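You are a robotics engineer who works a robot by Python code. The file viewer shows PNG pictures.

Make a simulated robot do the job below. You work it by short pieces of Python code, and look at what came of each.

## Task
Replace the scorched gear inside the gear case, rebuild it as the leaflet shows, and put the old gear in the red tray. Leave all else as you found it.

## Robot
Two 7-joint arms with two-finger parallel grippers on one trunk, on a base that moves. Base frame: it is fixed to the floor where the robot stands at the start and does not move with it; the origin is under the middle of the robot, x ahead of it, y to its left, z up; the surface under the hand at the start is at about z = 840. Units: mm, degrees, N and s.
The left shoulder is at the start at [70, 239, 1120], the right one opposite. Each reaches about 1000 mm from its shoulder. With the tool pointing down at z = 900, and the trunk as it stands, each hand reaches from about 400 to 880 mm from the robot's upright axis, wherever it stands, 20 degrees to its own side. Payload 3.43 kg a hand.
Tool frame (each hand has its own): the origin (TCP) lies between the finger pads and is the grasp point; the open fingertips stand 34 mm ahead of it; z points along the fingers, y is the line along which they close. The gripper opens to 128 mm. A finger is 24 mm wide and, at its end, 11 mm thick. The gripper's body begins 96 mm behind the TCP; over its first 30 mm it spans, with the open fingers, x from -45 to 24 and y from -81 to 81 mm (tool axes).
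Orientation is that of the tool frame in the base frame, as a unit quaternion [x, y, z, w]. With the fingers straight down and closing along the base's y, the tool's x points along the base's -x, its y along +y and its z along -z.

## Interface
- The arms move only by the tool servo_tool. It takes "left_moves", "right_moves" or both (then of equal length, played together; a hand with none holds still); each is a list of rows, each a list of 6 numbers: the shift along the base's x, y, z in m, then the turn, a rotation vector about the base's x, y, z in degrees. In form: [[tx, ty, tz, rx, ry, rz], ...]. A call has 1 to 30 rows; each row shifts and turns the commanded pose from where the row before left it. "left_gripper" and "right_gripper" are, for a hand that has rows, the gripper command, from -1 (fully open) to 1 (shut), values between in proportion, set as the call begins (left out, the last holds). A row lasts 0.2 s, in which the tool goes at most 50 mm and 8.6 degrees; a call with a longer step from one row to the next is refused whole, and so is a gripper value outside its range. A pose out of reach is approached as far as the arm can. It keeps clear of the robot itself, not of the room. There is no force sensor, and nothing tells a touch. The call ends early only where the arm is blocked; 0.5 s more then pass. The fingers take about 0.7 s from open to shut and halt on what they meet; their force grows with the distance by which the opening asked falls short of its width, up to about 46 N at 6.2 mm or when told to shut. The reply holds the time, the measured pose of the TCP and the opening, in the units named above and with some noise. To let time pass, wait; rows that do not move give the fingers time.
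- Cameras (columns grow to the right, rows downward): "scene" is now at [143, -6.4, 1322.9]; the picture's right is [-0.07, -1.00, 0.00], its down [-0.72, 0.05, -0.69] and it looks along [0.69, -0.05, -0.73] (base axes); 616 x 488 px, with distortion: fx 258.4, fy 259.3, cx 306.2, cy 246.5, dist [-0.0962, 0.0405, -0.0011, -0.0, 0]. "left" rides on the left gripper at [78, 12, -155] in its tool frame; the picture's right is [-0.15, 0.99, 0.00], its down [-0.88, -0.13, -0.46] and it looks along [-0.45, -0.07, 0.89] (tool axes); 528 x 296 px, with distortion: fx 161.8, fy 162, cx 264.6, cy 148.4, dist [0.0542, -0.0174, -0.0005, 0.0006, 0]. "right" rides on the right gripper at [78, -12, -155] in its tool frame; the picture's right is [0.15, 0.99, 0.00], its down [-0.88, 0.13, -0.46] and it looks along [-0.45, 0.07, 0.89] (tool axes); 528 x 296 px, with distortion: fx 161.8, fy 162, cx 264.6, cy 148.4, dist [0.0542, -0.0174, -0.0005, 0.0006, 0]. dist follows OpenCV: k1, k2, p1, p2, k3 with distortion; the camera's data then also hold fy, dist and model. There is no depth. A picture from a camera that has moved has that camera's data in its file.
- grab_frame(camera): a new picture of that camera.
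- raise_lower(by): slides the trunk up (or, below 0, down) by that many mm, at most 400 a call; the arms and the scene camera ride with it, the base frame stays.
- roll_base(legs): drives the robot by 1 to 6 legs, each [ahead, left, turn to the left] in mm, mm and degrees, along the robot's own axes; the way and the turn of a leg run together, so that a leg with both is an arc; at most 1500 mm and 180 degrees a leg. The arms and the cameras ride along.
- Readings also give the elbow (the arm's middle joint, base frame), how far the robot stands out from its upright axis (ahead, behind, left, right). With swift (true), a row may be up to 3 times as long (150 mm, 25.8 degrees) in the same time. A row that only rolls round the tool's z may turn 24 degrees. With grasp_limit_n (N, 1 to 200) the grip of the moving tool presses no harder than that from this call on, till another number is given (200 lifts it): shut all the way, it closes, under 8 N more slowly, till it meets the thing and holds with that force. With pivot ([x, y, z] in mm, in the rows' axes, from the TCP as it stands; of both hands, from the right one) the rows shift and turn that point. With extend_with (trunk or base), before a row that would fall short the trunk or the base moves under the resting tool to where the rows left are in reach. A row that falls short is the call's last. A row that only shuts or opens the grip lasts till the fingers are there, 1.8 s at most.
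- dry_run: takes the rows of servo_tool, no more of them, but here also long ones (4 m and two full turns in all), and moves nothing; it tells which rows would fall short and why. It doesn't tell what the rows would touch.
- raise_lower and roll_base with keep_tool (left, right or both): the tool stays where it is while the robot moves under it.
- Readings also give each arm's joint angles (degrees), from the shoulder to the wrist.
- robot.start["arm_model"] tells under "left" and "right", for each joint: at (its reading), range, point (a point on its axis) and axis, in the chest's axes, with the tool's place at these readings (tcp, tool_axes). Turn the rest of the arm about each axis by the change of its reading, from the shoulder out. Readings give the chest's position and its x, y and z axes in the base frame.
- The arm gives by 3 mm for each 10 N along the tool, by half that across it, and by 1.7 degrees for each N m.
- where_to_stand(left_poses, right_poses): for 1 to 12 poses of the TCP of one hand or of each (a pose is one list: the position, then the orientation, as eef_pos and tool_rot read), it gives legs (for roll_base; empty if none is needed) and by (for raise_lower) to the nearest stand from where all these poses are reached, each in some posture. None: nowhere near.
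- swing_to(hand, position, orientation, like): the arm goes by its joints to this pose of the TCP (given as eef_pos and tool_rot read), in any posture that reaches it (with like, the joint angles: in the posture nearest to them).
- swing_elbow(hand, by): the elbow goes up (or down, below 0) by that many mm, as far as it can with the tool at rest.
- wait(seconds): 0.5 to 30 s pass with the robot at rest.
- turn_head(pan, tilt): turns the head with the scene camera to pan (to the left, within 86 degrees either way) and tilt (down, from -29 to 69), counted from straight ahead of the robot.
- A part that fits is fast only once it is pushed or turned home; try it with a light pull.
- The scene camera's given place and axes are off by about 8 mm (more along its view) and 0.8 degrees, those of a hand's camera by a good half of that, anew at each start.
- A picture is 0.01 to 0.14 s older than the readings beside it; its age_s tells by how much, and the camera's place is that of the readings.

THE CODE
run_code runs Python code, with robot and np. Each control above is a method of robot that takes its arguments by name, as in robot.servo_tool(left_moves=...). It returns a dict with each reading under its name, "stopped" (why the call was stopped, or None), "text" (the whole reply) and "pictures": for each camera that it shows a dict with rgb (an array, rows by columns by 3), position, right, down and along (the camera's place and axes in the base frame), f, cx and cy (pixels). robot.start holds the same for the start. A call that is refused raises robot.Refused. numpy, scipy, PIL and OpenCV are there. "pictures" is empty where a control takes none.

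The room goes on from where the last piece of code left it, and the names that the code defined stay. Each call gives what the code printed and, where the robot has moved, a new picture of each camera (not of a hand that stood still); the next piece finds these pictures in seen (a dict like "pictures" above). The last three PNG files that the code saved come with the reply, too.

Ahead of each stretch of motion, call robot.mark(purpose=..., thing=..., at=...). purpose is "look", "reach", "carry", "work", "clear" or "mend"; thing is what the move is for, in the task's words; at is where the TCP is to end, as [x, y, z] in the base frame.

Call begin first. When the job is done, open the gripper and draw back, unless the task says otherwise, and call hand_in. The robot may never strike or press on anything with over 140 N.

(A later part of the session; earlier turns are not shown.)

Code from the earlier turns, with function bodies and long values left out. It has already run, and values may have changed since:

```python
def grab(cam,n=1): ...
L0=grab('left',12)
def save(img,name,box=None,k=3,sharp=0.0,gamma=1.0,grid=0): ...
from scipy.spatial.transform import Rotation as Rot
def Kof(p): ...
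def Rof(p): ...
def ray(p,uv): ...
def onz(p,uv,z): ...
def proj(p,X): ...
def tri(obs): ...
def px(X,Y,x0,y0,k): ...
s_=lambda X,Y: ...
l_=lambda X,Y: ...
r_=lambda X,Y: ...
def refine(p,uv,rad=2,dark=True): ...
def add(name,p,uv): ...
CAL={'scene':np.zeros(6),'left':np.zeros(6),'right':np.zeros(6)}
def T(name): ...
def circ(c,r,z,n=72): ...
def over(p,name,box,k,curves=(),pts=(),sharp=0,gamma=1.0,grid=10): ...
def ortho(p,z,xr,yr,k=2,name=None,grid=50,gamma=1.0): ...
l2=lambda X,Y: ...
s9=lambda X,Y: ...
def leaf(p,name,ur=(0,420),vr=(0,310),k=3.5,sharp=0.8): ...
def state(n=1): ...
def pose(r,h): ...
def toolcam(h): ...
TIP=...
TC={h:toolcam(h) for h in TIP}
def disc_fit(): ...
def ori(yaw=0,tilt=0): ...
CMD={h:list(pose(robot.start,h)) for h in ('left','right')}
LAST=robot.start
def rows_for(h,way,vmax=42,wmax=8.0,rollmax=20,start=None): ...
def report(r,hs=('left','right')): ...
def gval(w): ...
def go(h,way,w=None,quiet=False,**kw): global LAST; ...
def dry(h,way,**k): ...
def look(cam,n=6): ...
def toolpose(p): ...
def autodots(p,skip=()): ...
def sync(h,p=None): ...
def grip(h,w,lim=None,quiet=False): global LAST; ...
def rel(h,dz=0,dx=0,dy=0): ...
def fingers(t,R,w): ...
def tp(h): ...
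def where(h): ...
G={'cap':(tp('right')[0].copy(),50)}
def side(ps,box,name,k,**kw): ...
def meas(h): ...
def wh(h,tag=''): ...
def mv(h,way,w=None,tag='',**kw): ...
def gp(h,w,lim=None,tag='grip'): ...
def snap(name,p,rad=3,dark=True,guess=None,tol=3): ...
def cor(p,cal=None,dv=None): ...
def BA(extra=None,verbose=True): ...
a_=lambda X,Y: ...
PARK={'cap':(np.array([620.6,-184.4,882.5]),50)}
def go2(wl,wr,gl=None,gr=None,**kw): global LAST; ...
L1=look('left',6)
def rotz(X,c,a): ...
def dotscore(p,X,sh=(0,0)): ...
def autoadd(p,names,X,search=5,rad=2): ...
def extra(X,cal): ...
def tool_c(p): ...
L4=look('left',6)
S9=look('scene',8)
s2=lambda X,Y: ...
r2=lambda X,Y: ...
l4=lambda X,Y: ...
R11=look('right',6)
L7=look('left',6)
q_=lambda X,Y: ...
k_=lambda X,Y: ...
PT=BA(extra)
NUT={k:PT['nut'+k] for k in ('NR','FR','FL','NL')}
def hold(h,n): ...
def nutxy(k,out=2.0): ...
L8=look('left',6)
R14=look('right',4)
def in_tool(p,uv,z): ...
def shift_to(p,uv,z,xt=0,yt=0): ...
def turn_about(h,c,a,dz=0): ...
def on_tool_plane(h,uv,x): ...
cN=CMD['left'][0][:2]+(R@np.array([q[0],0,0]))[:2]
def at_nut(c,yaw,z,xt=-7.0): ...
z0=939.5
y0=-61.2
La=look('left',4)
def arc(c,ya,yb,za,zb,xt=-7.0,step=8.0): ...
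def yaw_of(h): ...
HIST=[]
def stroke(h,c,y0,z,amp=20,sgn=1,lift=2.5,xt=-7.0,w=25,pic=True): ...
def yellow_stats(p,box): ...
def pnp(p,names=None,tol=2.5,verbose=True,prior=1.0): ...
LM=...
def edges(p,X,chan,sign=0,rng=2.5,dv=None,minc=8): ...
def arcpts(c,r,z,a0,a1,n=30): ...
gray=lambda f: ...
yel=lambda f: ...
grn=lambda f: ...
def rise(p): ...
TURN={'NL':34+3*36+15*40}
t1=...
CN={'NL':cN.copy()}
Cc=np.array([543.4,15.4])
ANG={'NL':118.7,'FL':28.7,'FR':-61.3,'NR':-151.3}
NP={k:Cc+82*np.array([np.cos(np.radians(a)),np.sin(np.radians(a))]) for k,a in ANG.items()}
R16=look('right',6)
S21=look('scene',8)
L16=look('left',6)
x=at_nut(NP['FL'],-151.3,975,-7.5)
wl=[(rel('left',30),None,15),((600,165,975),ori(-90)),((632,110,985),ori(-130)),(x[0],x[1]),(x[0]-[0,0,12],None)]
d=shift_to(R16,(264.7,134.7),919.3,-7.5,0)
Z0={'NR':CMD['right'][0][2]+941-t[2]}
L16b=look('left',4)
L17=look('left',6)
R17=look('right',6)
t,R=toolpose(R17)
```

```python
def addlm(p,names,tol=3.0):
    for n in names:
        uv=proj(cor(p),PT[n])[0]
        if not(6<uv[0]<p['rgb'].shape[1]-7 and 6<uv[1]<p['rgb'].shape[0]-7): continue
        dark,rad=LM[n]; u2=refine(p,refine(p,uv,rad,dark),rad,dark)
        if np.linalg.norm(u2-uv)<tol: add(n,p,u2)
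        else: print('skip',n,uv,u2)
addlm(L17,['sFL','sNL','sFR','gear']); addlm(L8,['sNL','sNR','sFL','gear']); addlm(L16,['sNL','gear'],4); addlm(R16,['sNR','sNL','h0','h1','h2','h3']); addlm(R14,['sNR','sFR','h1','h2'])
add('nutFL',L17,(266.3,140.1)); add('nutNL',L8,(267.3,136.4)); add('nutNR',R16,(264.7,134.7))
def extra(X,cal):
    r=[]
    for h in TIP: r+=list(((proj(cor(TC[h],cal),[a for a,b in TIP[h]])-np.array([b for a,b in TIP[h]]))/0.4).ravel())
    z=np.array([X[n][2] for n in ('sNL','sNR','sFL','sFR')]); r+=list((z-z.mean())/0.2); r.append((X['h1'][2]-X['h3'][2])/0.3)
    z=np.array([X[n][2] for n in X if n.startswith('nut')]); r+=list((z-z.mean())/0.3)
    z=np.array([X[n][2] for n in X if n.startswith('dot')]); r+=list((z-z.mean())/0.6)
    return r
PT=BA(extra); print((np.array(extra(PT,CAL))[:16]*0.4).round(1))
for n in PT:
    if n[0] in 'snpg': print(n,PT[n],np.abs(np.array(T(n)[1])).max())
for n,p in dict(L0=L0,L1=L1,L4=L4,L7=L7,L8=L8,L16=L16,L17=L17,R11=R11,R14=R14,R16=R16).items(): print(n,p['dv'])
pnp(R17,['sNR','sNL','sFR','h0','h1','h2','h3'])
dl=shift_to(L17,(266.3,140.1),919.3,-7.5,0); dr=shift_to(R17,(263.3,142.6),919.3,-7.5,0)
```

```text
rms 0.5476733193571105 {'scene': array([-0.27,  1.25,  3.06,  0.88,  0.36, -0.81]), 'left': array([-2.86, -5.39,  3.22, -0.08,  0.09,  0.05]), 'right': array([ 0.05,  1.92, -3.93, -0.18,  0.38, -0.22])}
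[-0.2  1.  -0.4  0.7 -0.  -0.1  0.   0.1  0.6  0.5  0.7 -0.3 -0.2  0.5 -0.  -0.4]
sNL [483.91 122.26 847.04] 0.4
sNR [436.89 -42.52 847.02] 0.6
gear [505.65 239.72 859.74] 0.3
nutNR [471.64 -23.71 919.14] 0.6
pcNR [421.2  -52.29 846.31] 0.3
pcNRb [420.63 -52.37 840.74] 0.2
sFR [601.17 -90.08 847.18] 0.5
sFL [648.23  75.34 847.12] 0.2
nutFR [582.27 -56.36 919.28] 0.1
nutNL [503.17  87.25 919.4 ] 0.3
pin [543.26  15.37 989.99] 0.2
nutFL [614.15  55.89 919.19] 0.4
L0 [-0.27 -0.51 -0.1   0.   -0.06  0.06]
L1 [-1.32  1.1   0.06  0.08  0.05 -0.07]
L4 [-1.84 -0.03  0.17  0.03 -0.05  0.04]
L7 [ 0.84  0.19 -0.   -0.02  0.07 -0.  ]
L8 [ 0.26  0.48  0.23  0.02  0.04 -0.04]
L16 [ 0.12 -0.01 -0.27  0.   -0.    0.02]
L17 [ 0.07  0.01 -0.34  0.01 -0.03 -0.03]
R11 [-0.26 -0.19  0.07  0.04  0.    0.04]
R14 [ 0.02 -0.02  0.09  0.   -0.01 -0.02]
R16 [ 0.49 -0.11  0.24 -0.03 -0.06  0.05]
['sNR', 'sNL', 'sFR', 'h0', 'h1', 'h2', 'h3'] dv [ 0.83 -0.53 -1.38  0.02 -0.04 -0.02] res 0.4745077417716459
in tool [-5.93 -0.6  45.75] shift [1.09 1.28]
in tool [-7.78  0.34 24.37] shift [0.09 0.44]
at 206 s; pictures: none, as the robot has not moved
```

```python
XT=-7.5
tl=tool_c(L17)[0]; tr=tool_c(R17)[0]
CN['FL']=CMD['left'][0][:2]+dl+(CMD['left'][1]@np.array([XT,0,0]))[:2]; Z0['FL']=CMD['left'][0][2]+941-meas('left')[2]
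CN['NR']=CMD['right'][0][:2]+dr+(CMD['right'][1]@np.array([XT,0,0]))[:2]; Z0['NR']=CMD['right'][0][2]+941.5-(tr[2]+meas('right')[2])/2
Y0={'NL':-61.3,'FL':-151.3,'NR':28.7,'FR':-61.3}; XTS={'NL':XT,'FL':XT,'NR':XT,'FR':-XT}
TURN.update(FL=0,NR=0,FR=0); print(CN,Z0)
def yaw_near(h,ref):
    y=yaw_of(h); return y+360*round((ref-y)/360)
def run(ways,ws=None,wmax=8.5,**kw):
    """ways: {hand: way}; ws: {hand: opening}"""
    global LAST
    rows={}; end={}
    for h,w in ways.items(): rows[h],p,R=rows_for(h,w,wmax=wmax); end[h]=[p,R]
    n=max(len(r) for r in rows.values())
    a={h+'_gripper':gval(w) for h,w in (ws or {}).items()}
    for i in range(0,n,30):
        r=robot.servo_tool(**{h+'_moves':(rows[h]+[[0]*6]*(n-len(rows[h])))[i:i+30] for h in rows},**a,**kw); LAST=r
        if r['stopped']: print(r['text']); raise RuntimeError(r['stopped'])
    CMD.update(end); return r
def yawerr(h):
    R=pose(LAST,h)[1]; return Rot.from_matrix(R@CMD[h][1].T).as_rotvec(degrees=True)[2]
def strokes(job,sgn=1,amp=21,lift=0.0,w=25,zfun=None):
    """one ratchet stroke for each hand in job {hand: nut}"""
    z={h:(Z0[k]+TURN[k]/360. if zfun is None else zfun(k)) for h,k in job.items()}
    run({h:hold(h,1)+arc(CN[k],yaw_near(h,Y0[k]),Y0[k]-sgn*amp,CMD[h][0][2],z[h],XTS[k],8.45) for h,k in job.items()},{h:w for h in job})
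    z0={h:meas(h)[2] for h in job}
    run({h:hold(h,2)+arc(CN[k],Y0[k]-sgn*amp,Y0[k]+sgn*amp,z[h],z[h]+lift,XTS[k],8.45) for h,k in job.items()},{h:0 for h in job})
    out={}; s=''
    for h,k in job.items():
        TURN[k]+=sgn*2*amp; t=meas(h); e=yawerr(h); out[k]=(t[2]-z0[h],e,t[2],LAST[h+'_opening'])
        s+=' | %s %5d dz %+.1f z %.1f lag %+.1f open %.1f xy %s'%(k,TURN[k],t[2]-z0[h],t[2],e,LAST[h+'_opening'],(t-CMD[h][0])[:2].round(1))
    print(s); return out
robot.mark(purpose='work',thing='far-left and near-right yellow nuts',at=list(at_nut(CN['FL'],Y0['FL'],941,XT)[0]))
run({'left':[(at_nut(CN['FL'],Y0['FL'],Z0['FL'],XT)[0],None,8)]},{'left':25}); wh('left')
for i in range(3): strokes({'left':'FL','right':'NR'})
L18=look('left',3); R18=look('right',3); side([L18,R18],(230,110,300,180),'a.png',10,gamma=.7)
```

```text
{'NL': array([505.19,  86.3 ]), 'NR': array([469.12, -22.71]), 'FL': array([616.42,  56.05])} {'NR': np.float64(939.0842034820262), 'FL': np.float64(939.0440988765645)}
 left [623.5  59.7 939.6] err [0.5 0.  0.6] rot [ 0.1  0.3 -0.2] open 25.5 J [93, 21, -85, 92, 93, -96, -80] t 206.8 
 | FL    42 dz +0.1 z 941.6 lag -0.1 open 17.0 xy [-0.4  1.4] | NR    42 dz +0.5 z 939.3 lag -0.3 open 17.0 xy [ 2.1 -0.5]
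 | FL    84 dz +1.3 z 941.9 lag +0.1 open 17.3 xy [-2.5  0. ] | NR    84 dz -0.5 z 940.9 lag -0.2 open 17.3 xy [ 0.8 -0.6]
 | FL   126 dz -0.7 z 940.5 lag +0.1 open 17.5 xy [-1.9  0.1] | NR   126 dz -0.4 z 940.2 lag -0.2 open 17.3 xy [ 0.9 -2.4]
at 220 s; pictures: scene, right, left, a.png
```

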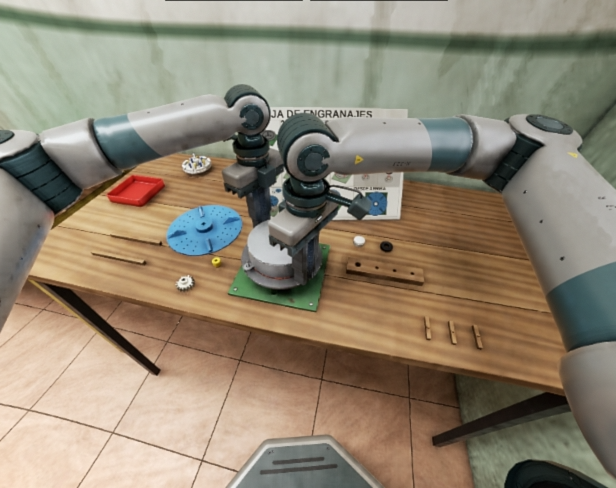

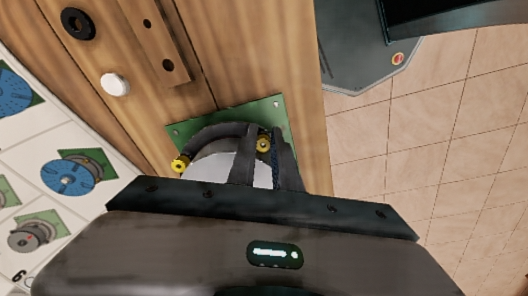

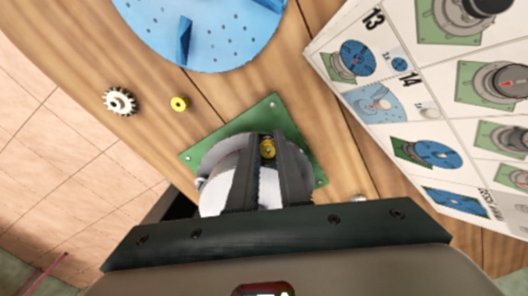

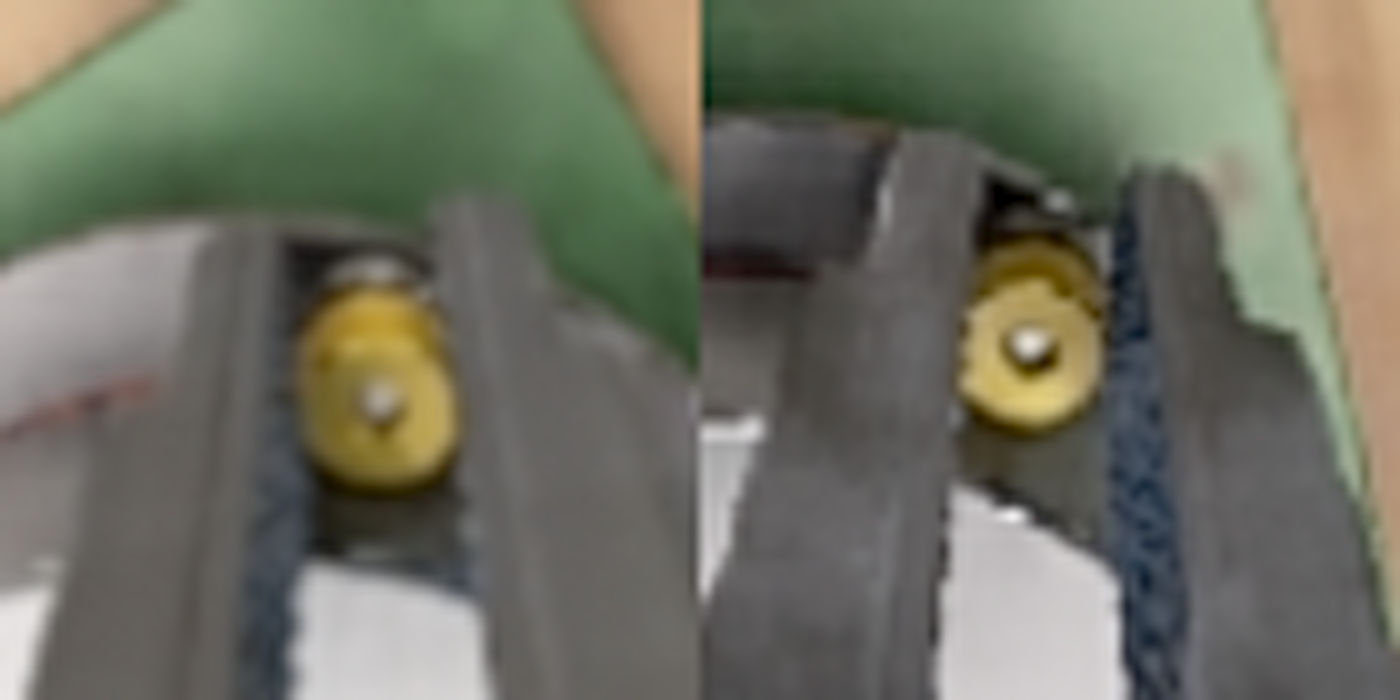

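```python
for i in range(15):
    o=strokes({'left':'FL','right':'NR'})
    if any(abs(v[1])>0.7 or v[3]<15.5 for v in o.values()): break
```

```text
| FL   168 dz -0.5 z 942.0 lag +0.1 open 17.6 xy [-1.9 -0.3] | NR   168 dz +0.4 z 940.2 lag -0.2 open 17.5 xy [ 1.4 -1. ]
 | FL   210 dz +0.3 z 941.1 lag -0.0 open 18.0 xy [-2.6 -0. ] | NR   210 dz +0.9 z 941.4 lag -0.2 open 17.7 xy [ 1.4 -0.6]
 | FL   252 dz +0.6 z 941.4 lag +0.1 open 18.2 xy [-1.6  0.5] | NR   252 dz -0.3 z 940.8 lag -0.3 open 18.0 xy [ 1.1 -0.9]
 | FL   294 dz +1.4 z 941.4 lag -0.2 open 18.2 xy [-1.8 -0. ] | NR   294 dz -0.0 z 941.0 lag +0.1 open 17.9 xy [ 0.  -1.8]
 | FL   336 dz +0.9 z 941.6 lag -0.0 open 18.5 xy [-1.9 -0.2] | NR   336 dz +0.8 z 941.1 lag -0.2 open 18.2 xy [ 1.6 -0.9]
 | FL   378 dz +0.8 z 940.1 lag -0.2 open 18.3 xy [-0.8 -0.1] | NR   378 dz +0.9 z 941.3 lag -0.1 open 18.2 xy [ 1.6 -1.4]
 | FL   420 dz -0.9 z 939.7 lag -0.1 open 18.3 xy [-2.2 -0.1] | NR   420 dz +0.0 z 939.8 lag -0.2 open 18.3 xy [ 1.  -1.1]
 | FL   462 dz +0.0 z 941.0 lag -0.1 open 18.2 xy [-0.4  0.3] | NR   462 dz +0.2 z 941.1 lag -0.3 open 18.3 xy [-0.4 -2.1]
 | FL   504 dz -0.4 z 940.3 lag -0.1 open 17.8 xy [-0.9  0.6] | NR   504 dz +1.8 z 941.0 lag +0.2 open 18.3 xy [ 1.3 -2.4]
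 | FL   546 dz +0.3 z 941.1 lag -0.0 open 17.5 xy [-1.6 -0.3] | NR   546 dz +0.5 z 940.6 lag -0.2 open 18.1 xy [ 0.5 -1.2]
 | FL   588 dz -0.5 z 940.3 lag -0.2 open 17.5 xy [-1.6 -0.1] | NR   588 dz -0.7 z 940.0 lag -0.3 open 17.6 xy [ 1.6 -0.6]
 | FL   630 dz +1.3 z 941.4 lag -0.0 open 17.2 xy [-1.8 -0.1] | NR   630 dz -0.6 z 940.3 lag -0.0 open 17.2 xy [ 1.1 -2. ]
 | FL   672 dz -0.5 z 940.6 lag -0.3 open 17.0 xy [-1.6 -0. ] | NR   672 dz +0.3 z 940.0 lag -0.1 open 17.0 xy [ 1.2 -0.4]
 | FL   714 dz -0.2 z 941.1 lag -0.2 open 17.2 xy [-2.2 -0.1] | NR   714 dz -0.2 z 941.3 lag -0.1 open 16.9 xy [ 0.1 -1.7]
 | FL   756 dz +0.1 z 941.4 lag -0.0 open 17.5 xy [-1.6  0.4] | NR   756 dz -0.0 z 940.0 lag -0.1 open 17.3 xy [ 0.7 -1.8]
at 282 s; pictures: scene
```

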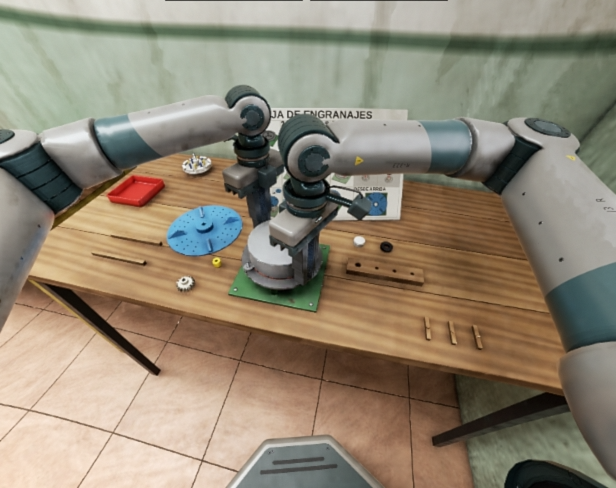

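```python
for i in range(15):
    o=strokes({'left':'FL','right':'NR'})
    if any(abs(v[1])>0.7 or v[3]<15.5 for v in o.values()): break
job={'left':'FL','right':'NR'}
for i in range(4):
    o=strokes(job,lift=5)
    job={h:k for h,k in job.items() if o[k][0]<3}
    if not job: break
print(job)
```

```text
| FL   798 dz -0.6 z 940.5 lag -0.2 open 17.6 xy [-1.7  1.3] | NR   798 dz +0.1 z 940.5 lag -0.3 open 17.5 xy [ 1.7 -0.4]
 | FL   840 dz +0.8 z 942.3 lag +0.2 open 17.9 xy [-1.9 -0.5] | NR   840 dz -0.2 z 939.9 lag -0.1 open 17.2 xy [ 0.4 -2. ]
 | FL   882 dz -1.1 z 941.0 lag -0.3 open 18.2 xy [-2.1 -0.6] | NR   882 dz +1.0 z 940.6 lag +0.2 open 17.8 xy [ 0.7 -1.1]
 | FL   924 dz +0.6 z 941.2 lag -0.0 open 18.0 xy [-2.1 -0. ] | NR   924 dz +1.0 z 939.9 lag -0.0 open 17.9 xy [ 1.7 -0.7]
 | FL   966 dz -1.1 z 939.7 lag -0.2 open 18.3 xy [-2.1 -0.6] | NR   966 dz -0.3 z 939.8 lag -0.2 open 18.0 xy [ 1.8 -1.3]
 | FL  1008 dz +1.1 z 940.3 lag -0.2 open 18.4 xy [-2.2 -0.9] | NR  1008 dz +0.3 z 940.9 lag -0.3 open 17.8 xy [ 0.6 -1.4]
 | FL  1050 dz -0.4 z 942.1 lag -0.3 open 18.2 xy [-1.9 -0.5] | NR  1050 dz -0.5 z 939.7 lag -0.1 open 18.5 xy [ 1.3 -1. ]
 | FL  1092 dz +0.5 z 941.2 lag -0.0 open 18.3 xy [-0.5  0.6] | NR  1092 dz +0.3 z 940.4 lag -0.1 open 18.6 xy [ 1.7 -0.7]
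 | FL  1134 dz +0.6 z 941.8 lag -0.3 open 18.0 xy [-1.6  0.3] | NR  1134 dz +0.2 z 941.3 lag +0.1 open 18.1 xy [ 1.  -1.3]
 | FL  1176 dz -0.1 z 941.0 lag -0.1 open 17.7 xy [-2.6 -0.4] | NR  1176 dz -0.4 z 940.2 lag -0.2 open 18.0 xy [ 1.1 -1.2]
 | FL  1218 dz +0.9 z 940.7 lag +0.1 open 17.3 xy [-2.6  0. ] | NR  1218 dz -0.2 z 940.7 lag -0.2 open 17.9 xy [ 1.3 -0.5]
 | FL  1260 dz -1.2 z 940.2 lag +0.1 open 17.2 xy [-2.3 -0.1] | NR  1260 dz +0.2 z 940.0 lag -0.2 open 17.7 xy [ 0.7 -2. ]
 | FL  1302 dz -0.1 z 939.9 lag -0.1 open 17.4 xy [-1.7  0.7] | NR  1302 dz +0.7 z 941.2 lag -0.1 open 17.5 xy [ 1.4 -0.9]
 | FL  1344 dz -0.7 z 940.0 lag -0.2 open 17.5 xy [-2.2 -0.6] | NR  1344 dz -0.3 z 940.4 lag +0.1 open 17.0 xy [ 1.4 -1.5]
 | FL  1386 dz -1.4 z 939.5 lag +0.1 open 17.1 xy [-1.8  0.1] | NR  1386 dz +0.7 z 940.8 lag -0.2 open 17.1 xy [ 0.8 -1.8]
 | FL  1428 dz -0.6 z 940.9 lag +0.1 open 17.7 xy [-1.4  0.5] | NR  1428 dz +0.4 z 940.6 lag -0.1 open 17.0 xy [ 1.2 -1.3]
 | FL  1470 dz +5.6 z 946.0 lag +0.1 open 17.7 xy [-1.6  0.5] | NR  1470 dz +6.0 z 945.5 lag -0.0 open 17.3 xy [ 1.  -0.9]
{}
at 354 s; pictures: scene, right, left
```

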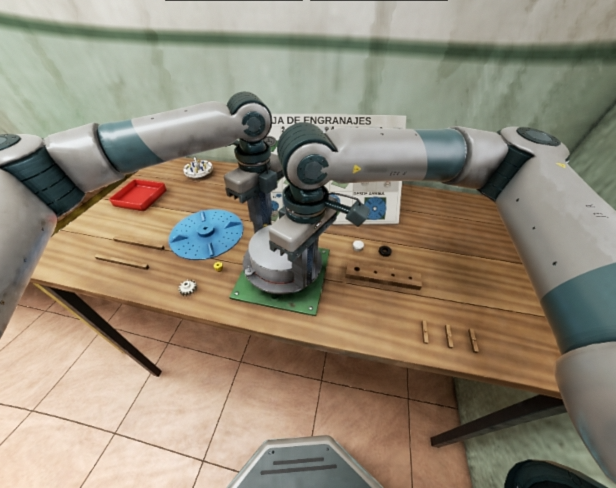

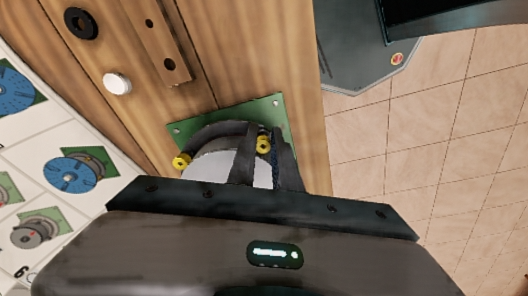

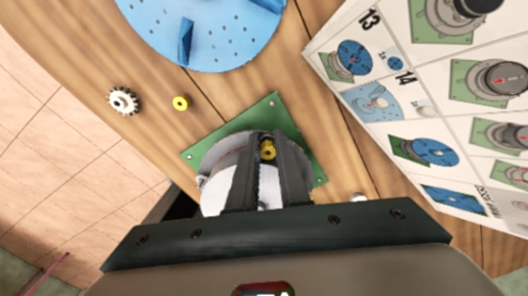

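```python
print(LAST['chest position'],LAST['robot x, y, heading'])
tl=wh('left'); tr=wh('right')
LnutFL=look('left',6); RnutNR=look('right',6); G['FL']=(tl,yaw_near('left',-150)); G['NR']=(tr,yaw_of('right'))
def resync(h):
    t=meas(h); d=t-CMD[h][0]; CMD[h][0]=t.copy(); return d
for h,ks in (('left',['FL']),('right',['NR'])):
    print(resync(h))
robot.mark(purpose='carry',thing='far-left and near-right yellow nuts',at=[555,305,875])
run({'left':[(rel('left',16),None,6),(rel('left',28,12,9),None,15),((605,190,975),ori(-110),40),((562,290,945),ori(-85),40),((555,305,890),None,28),((555,305,877),None,4.5)],
     'right':[(rel('right',16),None,6),(rel('right',26,-12,-9),None,15),((448,-125,945),ori(30),35),((445,-140,890),None,28),((445,-140,877),None,4.5)]})
wh('left'); wh('right'); print(LAST['chest position'])
```

```text
[5.9, 0.3, 1136.9] [1.4, -0.7, -0.0]
 left [619.7  62.2 946. ] err [-1.6  0.5 -2. ] rot [ 0.2 -0.1  0.1] open 17.7 J [92, 22, -85, 94, 92, -95, -58] t 354.0 
 right [465.3 -29.3 945.5] err [ 1.  -0.9 -2.5] rot [-0.2 -0.1 -0. ] open 17.3 J [92, 21, -85, 120, -86, 94, -131] t 354.0 
[-1.62  0.48 -1.98]
[ 1.05 -0.91 -2.5 ]
 left [553.8 305.  876.1] err [-1.2 -0.  -0.9] rot [-0.2 -0.   0.2] open 17.7 J [86, 55, -87, 113, 87, -90, -28] t 358.0 
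 right [ 444.1 -139.9  876.8] err [-0.9  0.1 -0.2] rot [-0.3  0.1  0. ] open 17.3 J [86, 38, -88, 131, -93, 92, -117] t 358.0 
[4.5, 0.7, 1128.7]
at 358 s; pictures: scene, right, left
```

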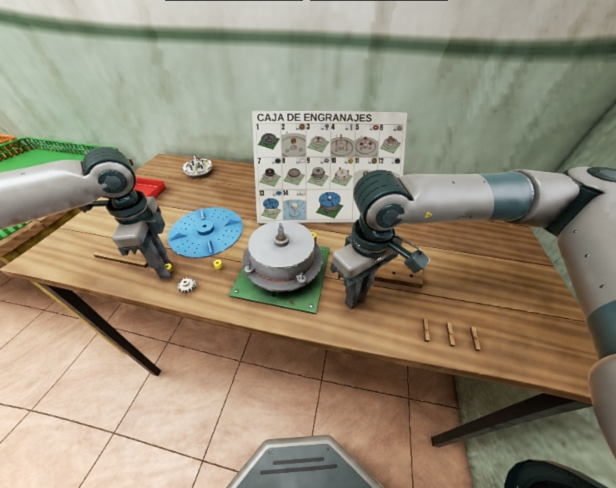

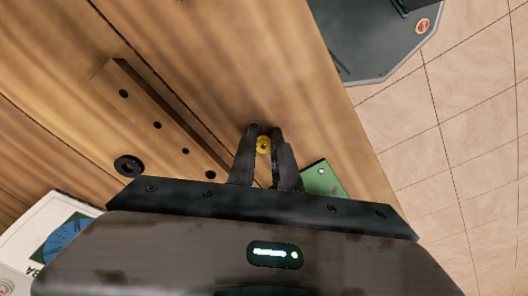

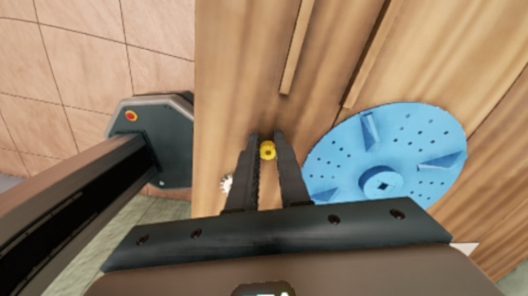

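```python
run({'left':[(rel('left',-1.6),None)],'right':[(rel('right',-2.2),None)]})
PARK['FL']=(wh('left'),yaw_of('left')); PARK['NR']=(wh('right'),yaw_of('right'))
La_=look('left',3); Ra_=look('right',3)
robot.mark(purpose='clear',thing='yellow nuts',at=[555,305,905])
run({'left':hold('left',2),'right':hold('right',2)},{'left':30,'right':30})
Lb_=look('left',3); Rb_=look('right',3)
x=at_nut(NP['FR'],-61.3,975,7.5)
robot.mark(purpose='reach',thing='far-right yellow nut',at=[x[0][0],x[0][1],941])
run({'left':[(rel('left',30),None,15),((555,250,985),ori(-60))],
     'right':[(rel('right',30),None,15),((500,-145,975),ori(-10)),((570,-100,985),ori(-50)),(x[0],x[1]),(x[0]-[0,0,11],None)]})
wh('left'); wh('right')
R19=look('right',6); t,R=toolpose(R19)
over(R19,'a.png',(190,30,340,170),8,[circ(PT['nutFR'],10,919),circ(PT['nutFR'],10,903),circ(Cc,70,938,200),fingers(t,R,30)],[PT[k] for k in ('sNR','sFR','sFL')],gamma=.9)
side([La_,Lb_,Ra_,Rb_],(243,120,290,170),'b.png',8)
```

```text
left [554.4 305.1 874.5] err [-0.6  0.1 -0.9] rot [-0.2 -0.   0.2] open 17.7 J [86, 55, -87, 113, 87, -90, -27] t 358.7 
 right [ 445.2 -139.7  874.4] err [ 0.2  0.3 -0.4] rot [-0.3  0.1  0. ] open 17.3 J [86, 38, -88, 131, -93, 92, -117] t 358.7 
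 left [555.4 250.7 982.7] err [ 0.4  0.7 -2.3] rot [-0.5  0.1 -0.1] open 29.9 J [95, 48, -82, 112, 98, -100, 4] t 363.0 
 right [587.3 -61.2 966.3] err [0.9 1.9 2.3] rot [-0.4  0.1 -0.1] open 30.2 J [97, 23, -88, 100, -83, 94, -42] t 363.0
at 363 s; pictures: scene, right, left, a.png, b.png
```

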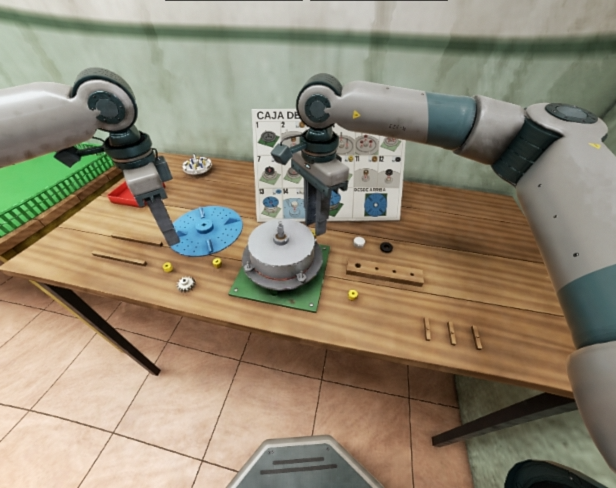

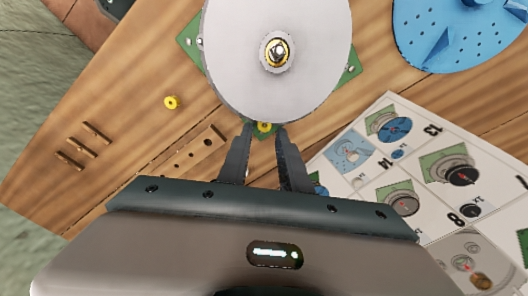

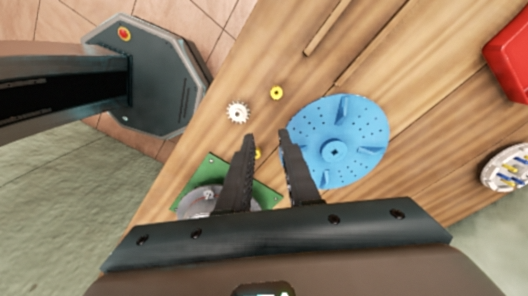

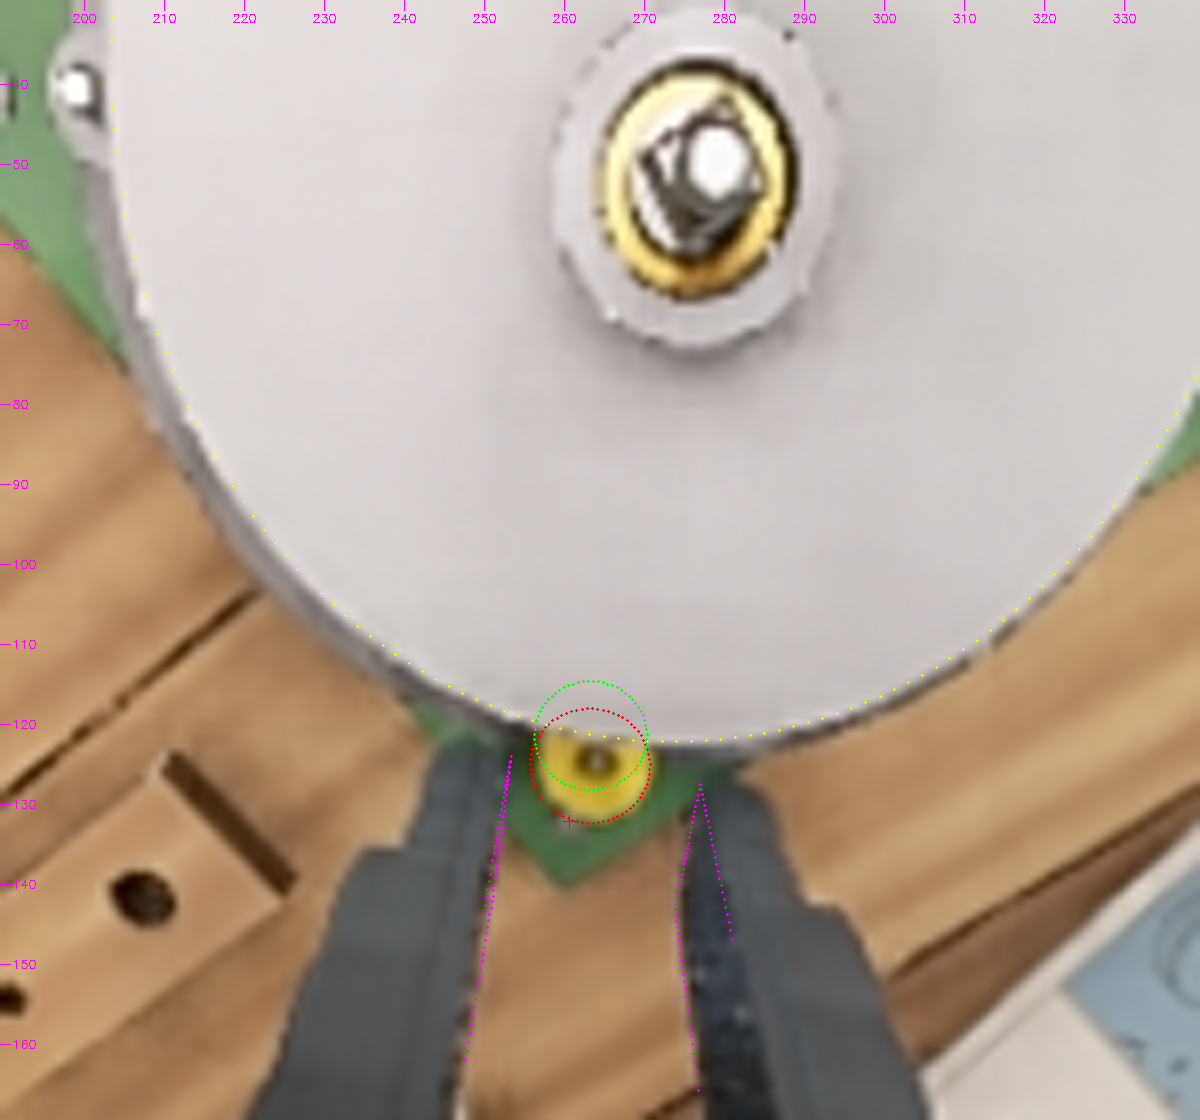

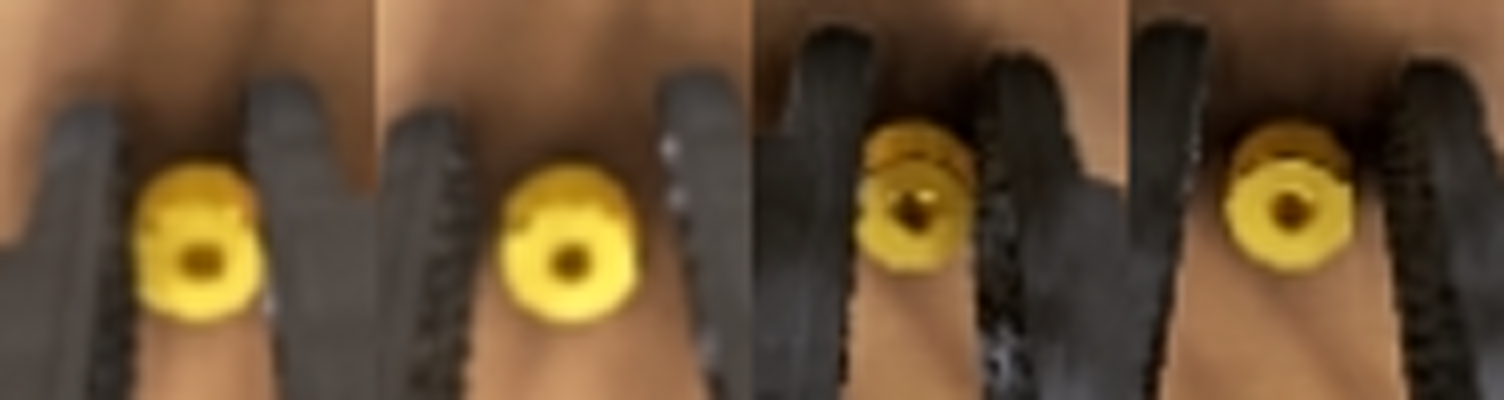

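```python
add('nutFR',R19,px(596,762,190,30,8)); add('pin',R19,px(717,162,190,30,8)); addlm(R19,['h0','h1','h2','sNR','sFL'])
pnp(R19,['h0','h1','h2','h3','sNR','sFL'])
d=shift_to(R19,px(596,765,190,30,8),919.3,7.5,0)
resync('right'); resync('left')
CN['FR']=CMD['right'][0][:2]+d+(CMD['right'][1]@np.array([7.5,0,0]))[:2]; print(CN['FR'],PT['nutFR'])
for k in ('NL','NR','FL','FR'): CN[k]=(PT['nut'+k][:2]+NP[k])/2 if k!='FR' else (CN['FR']+PT['nutFR'][:2])/2; Z0[k]=941.5
def strokes(job,sgn=1,amp=21,lift=0.0,w=25,zfun=None,gain=0.35):
    z={h:(Z0[k]+TURN[k]/360. if zfun is None else zfun(k)) for h,k in job.items()}
    run({h:hold(h,1)+arc(CN[k],yaw_near(h,Y0[k]),Y0[k]-sgn*amp,CMD[h][0][2],z[h],XTS[k],8.45) for h,k in job.items()},{h:w for h in job})
    t0={h:meas(h) for h in job}; e0={h:t0[h]-CMD[h][0] for h in job}
    run({h:hold(h,2)+arc(CN[k],Y0[k]-sgn*amp,Y0[k]+sgn*amp,z[h],z[h]+lift,XTS[k],8.45) for h,k in job.items()},{h:0 for h in job})
    out={}; s=''
    for h,k in job.items():
        TURN[k]+=sgn*2*amp; t=meas(h); e=yawerr(h); out[k]=(t[2]-t0[h][2],e,t[2],LAST[h+'_opening'])
        s+=' | %s %5d dz %+.1f z %.1f lag %+.1f open %.1f e0 %s'%(k,TURN[k],t[2]-t0[h][2],t[2],e,LAST[h+'_opening'],e0[h].round(1))
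        CMD[h][0]=CMD[h][0]+gain*e0[h]
    print(s); return out
robot.mark(purpose='work',thing='far-right yellow nut',at=list(at_nut(CN['FR'],Y0['FR'],941,7.5)[0]))
run({'right':[(at_nut(CN['FR'],Y0['FR'],Z0['FR'],7.5)[0],None,8)]},{'right':25}); wh('right')
for i in range(17):
    o=strokes({'right':'FR'})
    if any(abs(v[1])>0.7 or v[3]<15.5 for v in o.values()): break
```

```text
['h0', 'h1', 'h2', 'h3', 'sNR', 'sFL'] dv [ 0.07 -0.04  0.84  0.01 -0.01 -0.03] res 0.42637035917812227
in tool [ 6.94 -1.   47.83] shift [-0.61 -0.97]
[583.05 -55.64] [582.27 -56.36 919.28]
 right [586.9 -64.9 939.9] err [ 0.7 -2.4 -1.6] rot [-0.3  0.2 -0.1] open 25.2 J [95, 24, -89, 100, -85, 93, -42] t 364.1 
 | FR    42 dz +1.1 z 939.8 lag +0.1 open 17.2 e0 [-1.1 -1.  -2.8]
 | FR    84 dz +0.4 z 939.6 lag -0.3 open 17.0 e0 [ 0.2 -1.9 -2.5]
 | FR   126 dz +0.6 z 941.6 lag +0.1 open 17.1 e0 [ 1.   0.7 -0.8]
 | FR   168 dz -0.6 z 941.1 lag -0.4 open 17.4 e0 [-1.  -0.3 -0.1]
 | FR   210 dz +0.2 z 941.2 lag -0.2 open 17.3 e0 [ 0.2 -1.6 -1. ]
 | FR   252 dz -0.5 z 941.5 lag -0.2 open 17.7 e0 [ 0.8  0.7 -0.1]
 | FR   294 dz -0.8 z 942.2 lag -0.4 open 17.9 e0 [-0.7 -0.3  0.8]
 | FR   336 dz -0.0 z 941.7 lag -0.2 open 18.1 e0 [ 0.4 -1.1 -0.6]
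 | FR   378 dz -0.2 z 942.8 lag -0.0 open 18.2 e0 [ 0.3 -0.   0.6]
 | FR   420 dz -0.1 z 943.2 lag -0.3 open 18.5 e0 [ 0.7 -1.7  0.7]
 | FR   462 dz +1.4 z 943.5 lag -0.4 open 18.1 e0 [-1.3 -0.2 -0.5]
 | FR   504 dz +0.1 z 942.4 lag -0.0 open 18.0 e0 [-0.5  2.1 -0.4]
 | FR   546 dz +0.6 z 943.5 lag -0.1 open 17.8 e0 [-0.1 -0.7 -0.1]
 | FR   588 dz -0.3 z 944.0 lag -0.1 open 17.9 e0 [-0.7  0.7  1.3]
 | FR   630 dz +0.7 z 943.3 lag -0.2 open 17.5 e0 [ 0.9 -0.3 -0.6]
 | FR   672 dz +0.8 z 944.4 lag -0.3 open 17.0 e0 [-0.7  0.   0.3]
 | FR   714 dz +0.9 z 944.2 lag -0.0 open 17.3 e0 [ 1.1 -0.  -0.1]
at 434 s; pictures: scene, right
```

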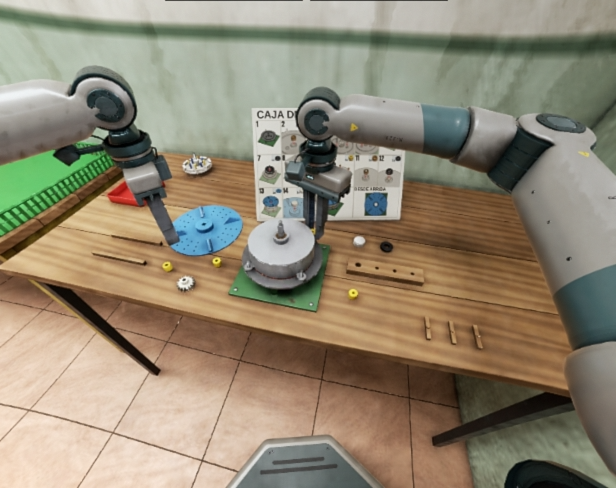

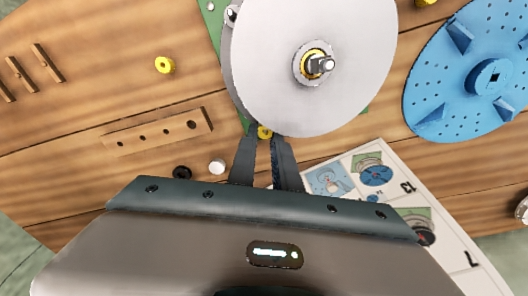

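```python
for i in range(17):
    o=strokes({'right':'FR'})
    if any(abs(v[1])>0.7 or v[3]<15.5 for v in o.values()): raise RuntimeError('check')
free=False
for i in range(3):
    o=strokes({'right':'FR'},lift=5,gain=0)
    if o['FR'][0]>3: free=True; break
if free:
    RnutFR=look('right',6); G['FR']=(meas('right'),yaw_of('right')); zg=o['FR'][2]-o['FR'][0]; zc=840.7+zg-907.2; print(zg,zc)
    resync('right')
    robot.mark(purpose='carry',thing='far-right yellow nut',at=[440,-215,zc])
    mv('right',[(rel('right',16),None,6),(rel('right',26,8,-13),None,15),((520,-160,970),ori(-25),40),((445,-212,930),ori(-10),40),((440,-215,892),None,20),((440,-215,zc),None,4.5)])
```

```text
| FR   756 dz +0.7 z 944.0 lag -0.4 open 17.5 e0 [ 0.2 -0.5 -0.2]
 | FR   798 dz -0.9 z 943.1 lag -0.2 open 17.4 e0 [-0.1  0.3  0.4]
 | FR   840 dz +0.1 z 943.3 lag +0.1 open 18.0 e0 [-0.3 -1.1 -0.5]
 | FR   882 dz -0.3 z 944.4 lag -0.3 open 17.9 e0 [ 0.5 -0.3  0.8]
 | FR   924 dz -0.0 z 943.2 lag +0.1 open 18.1 e0 [-0.  -0.3 -0.7]
 | FR   966 dz -0.5 z 943.7 lag -0.3 open 18.3 e0 [0.1 1.2 0.2]
 | FR  1008 dz -0.2 z 945.0 lag -0.0 open 18.4 e0 [ 0.3 -0.2  1. ]
 | FR  1050 dz +0.2 z 944.3 lag -0.0 open 18.3 e0 [ 0.6  0.5 -0.2]
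 | FR  1092 dz -1.0 z 943.0 lag +0.1 open 18.3 e0 [ 1.7 -0.5 -0.4]
 | FR  1134 dz +0.4 z 944.9 lag -0.2 open 18.1 e0 [-0.7  1.2 -0. ]
 | FR  1176 dz -1.2 z 944.4 lag -0.0 open 17.6 e0 [-1.5 -0.8  0.9]
 | FR  1218 dz -1.1 z 943.3 lag -0.2 open 17.4 e0 [ 0.3  0.6 -0.4]
 | FR  1260 dz +0.3 z 945.0 lag -0.0 open 16.7 e0 [ 0.1 -0.  -0.2]
 | FR  1302 dz +0.4 z 945.1 lag +0.1 open 17.1 e0 [ 1.   0.6 -0.2]
 | FR  1344 dz +0.8 z 945.4 lag +0.1 open 16.9 e0 [ 1.1  1.3 -0.5]
 | FR  1386 dz -0.4 z 944.9 lag -0.2 open 17.4 e0 [-0.6 -0.6  0. ]
 | FR  1428 dz -0.7 z 944.7 lag -0.2 open 17.8 e0 [-0.8 -0.   0.1]
 | FR  1470 dz +4.5 z 950.4 lag -0.1 open 17.5 e0 [ 0.7 -0.3  0.4]
945.8645893940862 879.3645893940864
 right [ 440.5 -217.1  879.7] err [ 0.5 -2.1  0.3] rot [ 0.1 -0.2 -0.2] open 17.5 J [88, 50, -88, 134, -91, 91, -86] t 512.5
at 512 s; pictures: scene, right
```

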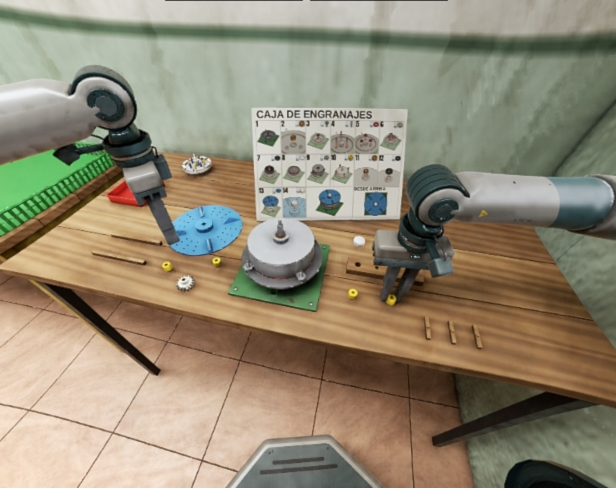

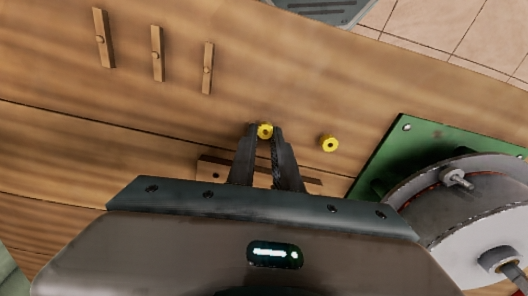

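```python
PARK['FR']=(meas('right'),yaw_of('right'))
S22=look('scene',6)
print(onz(cor(S22),(512,196),840),onz(cor(S22),(614,352),840),onz(cor(S22),(560,270),840))
C=np.array([543.0,15.8])
w=[(rel('right',30),None,15),((490,-150,1000),ori(10)),((530,-30,1038),ori(20)),((C[0],C[1],1038),None),((C[0],C[1],998),None,20)]
dry('right',w+[((C[0],C[1],975),None),((C[0],C[1],1090),None),((560,-200,1085),None),((560,-430,1000),None),((560,-430,920),None)])
robot.mark(purpose='clear',thing='far-right yellow nut',at=[440,-215,910])
gp('right',32); resync('right')
robot.mark(purpose='reach',thing='cover of the gear case',at=[C[0],C[1],975])
mv('right',[(rel('right',30),None,15)]+w[1:],w=44)
R20=look('right',6); pnp(R20,['h0','h1','h2','h3','sNR','sNL','sFR','gear']); t,R=tool_c(R20); print(t)
over(R20,'a.png',(190,40,340,190),8,[circ(C,15,950),circ(C,15,938),circ(C,3,990),circ(C,70,938,200),fingers(t,R,44)],[PT[k] for k in ('sNR','sNL','nutNR','nutFR','nutNL')],gamma=.9)
```

```text
[ 818.73 -781.27  840.  ] [ 291.29 -628.75  840.  ] [ 492.43 -692.47  840.  ]
31 every row is in reach
grip right [ 440.3 -217.3  878.7] err [ 0.3 -2.3 -0.7] rot [-0.  -0.1 -0.2] open 31.9 J [88, 50, -88, 134, -91, 91, -86] t 513.0 
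 right [544.1  19.6 999.2] err [1.1 3.8 1.2] rot [-0.   0.2 -0.1] open 43.9 J [98, 14, -83, 100, -81, 98, -113] t 516.2 
['h0', 'h1', 'sNR', 'sNL', 'sFR', 'gear'] dv [-0.13 -0.75  1.06  0.03  0.   -0.04] res 0.8506546251040561
[ 543.72   19.34 1000.18]
at 516 s; pictures: scene, right, a.png
```

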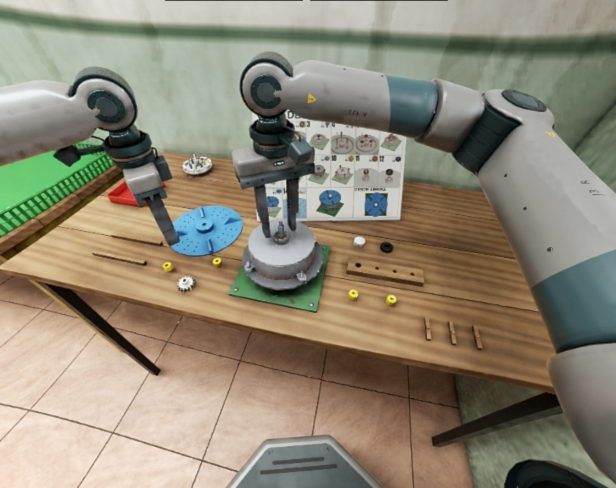

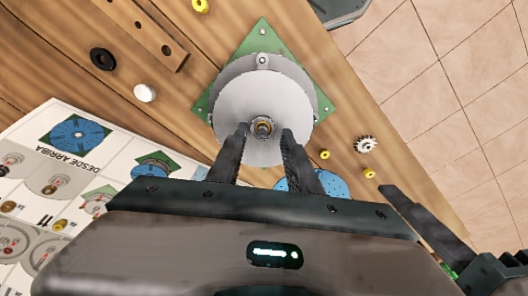

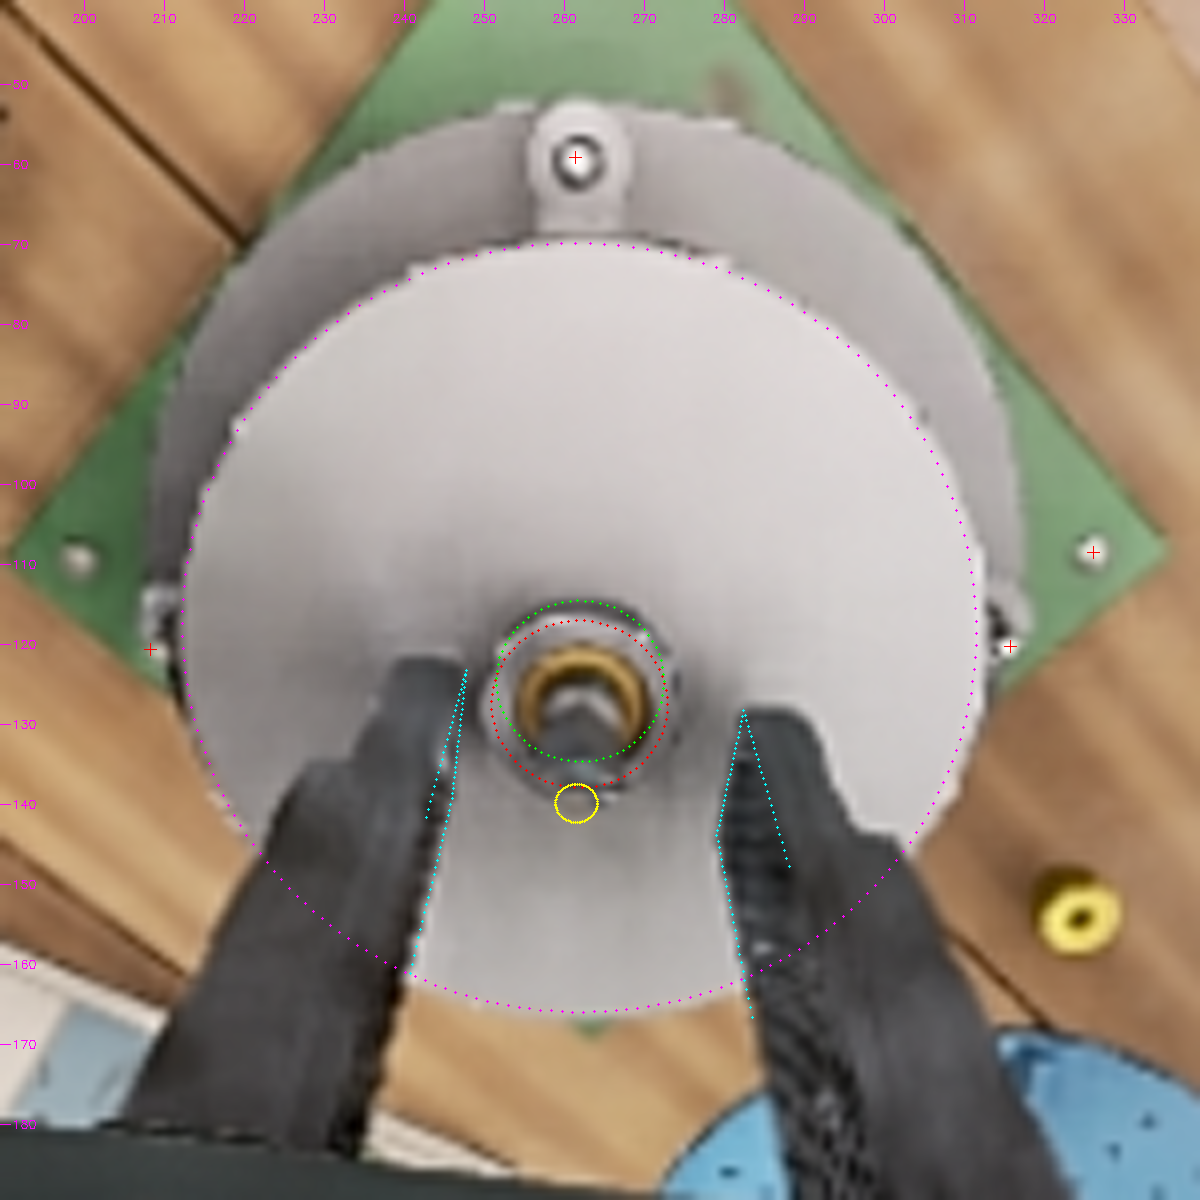

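```python
CMD['right'][0]=(t+meas('right'))/2
mv('right',[((543.2,15.8,985),None,8),((543.2,15.8,975),None,5)])
gp('right',0); R21=look('right',6); G['cover']=(meas('right'),20); S23=look('scene',4)
robot.mark(purpose='carry',thing='cover of the gear case',at=[560,-440,922])
mv('right',[(rel('right',6),None,3),(rel('right',14),None,4)])
R22=look('right',4); S24=look('scene',6); L19=look('left',4)
side([R21,R22],(195,40,335,185),'a.png',5.5); side([S23,S24],(230,205,330,300),'b.png',7.5,gamma=.8)
```

```text
right [542.   15.6 974.1] err [-1.2 -0.2 -0.9] rot [-0.   0.1 -0.1] open 43.9 J [96, 15, -84, 101, -83, 96, -113] t 517.3 
grip right [541.8  16.4 974.9] err [-1.4  0.6 -0.1] rot [ 0.   0.  -0.1] open 33.0 J [96, 15, -84, 102, -83, 96, -113] t 518.1 
 right [542.1  15.8 986.5] err [-1.1 -0.  -2.5] rot [ 0.1 -0.1 -0.1] open 33.0 J [97, 15, -83, 101, -82, 97, -112] t 519.3
at 519 s; pictures: scene, right, a.png, b.png
```

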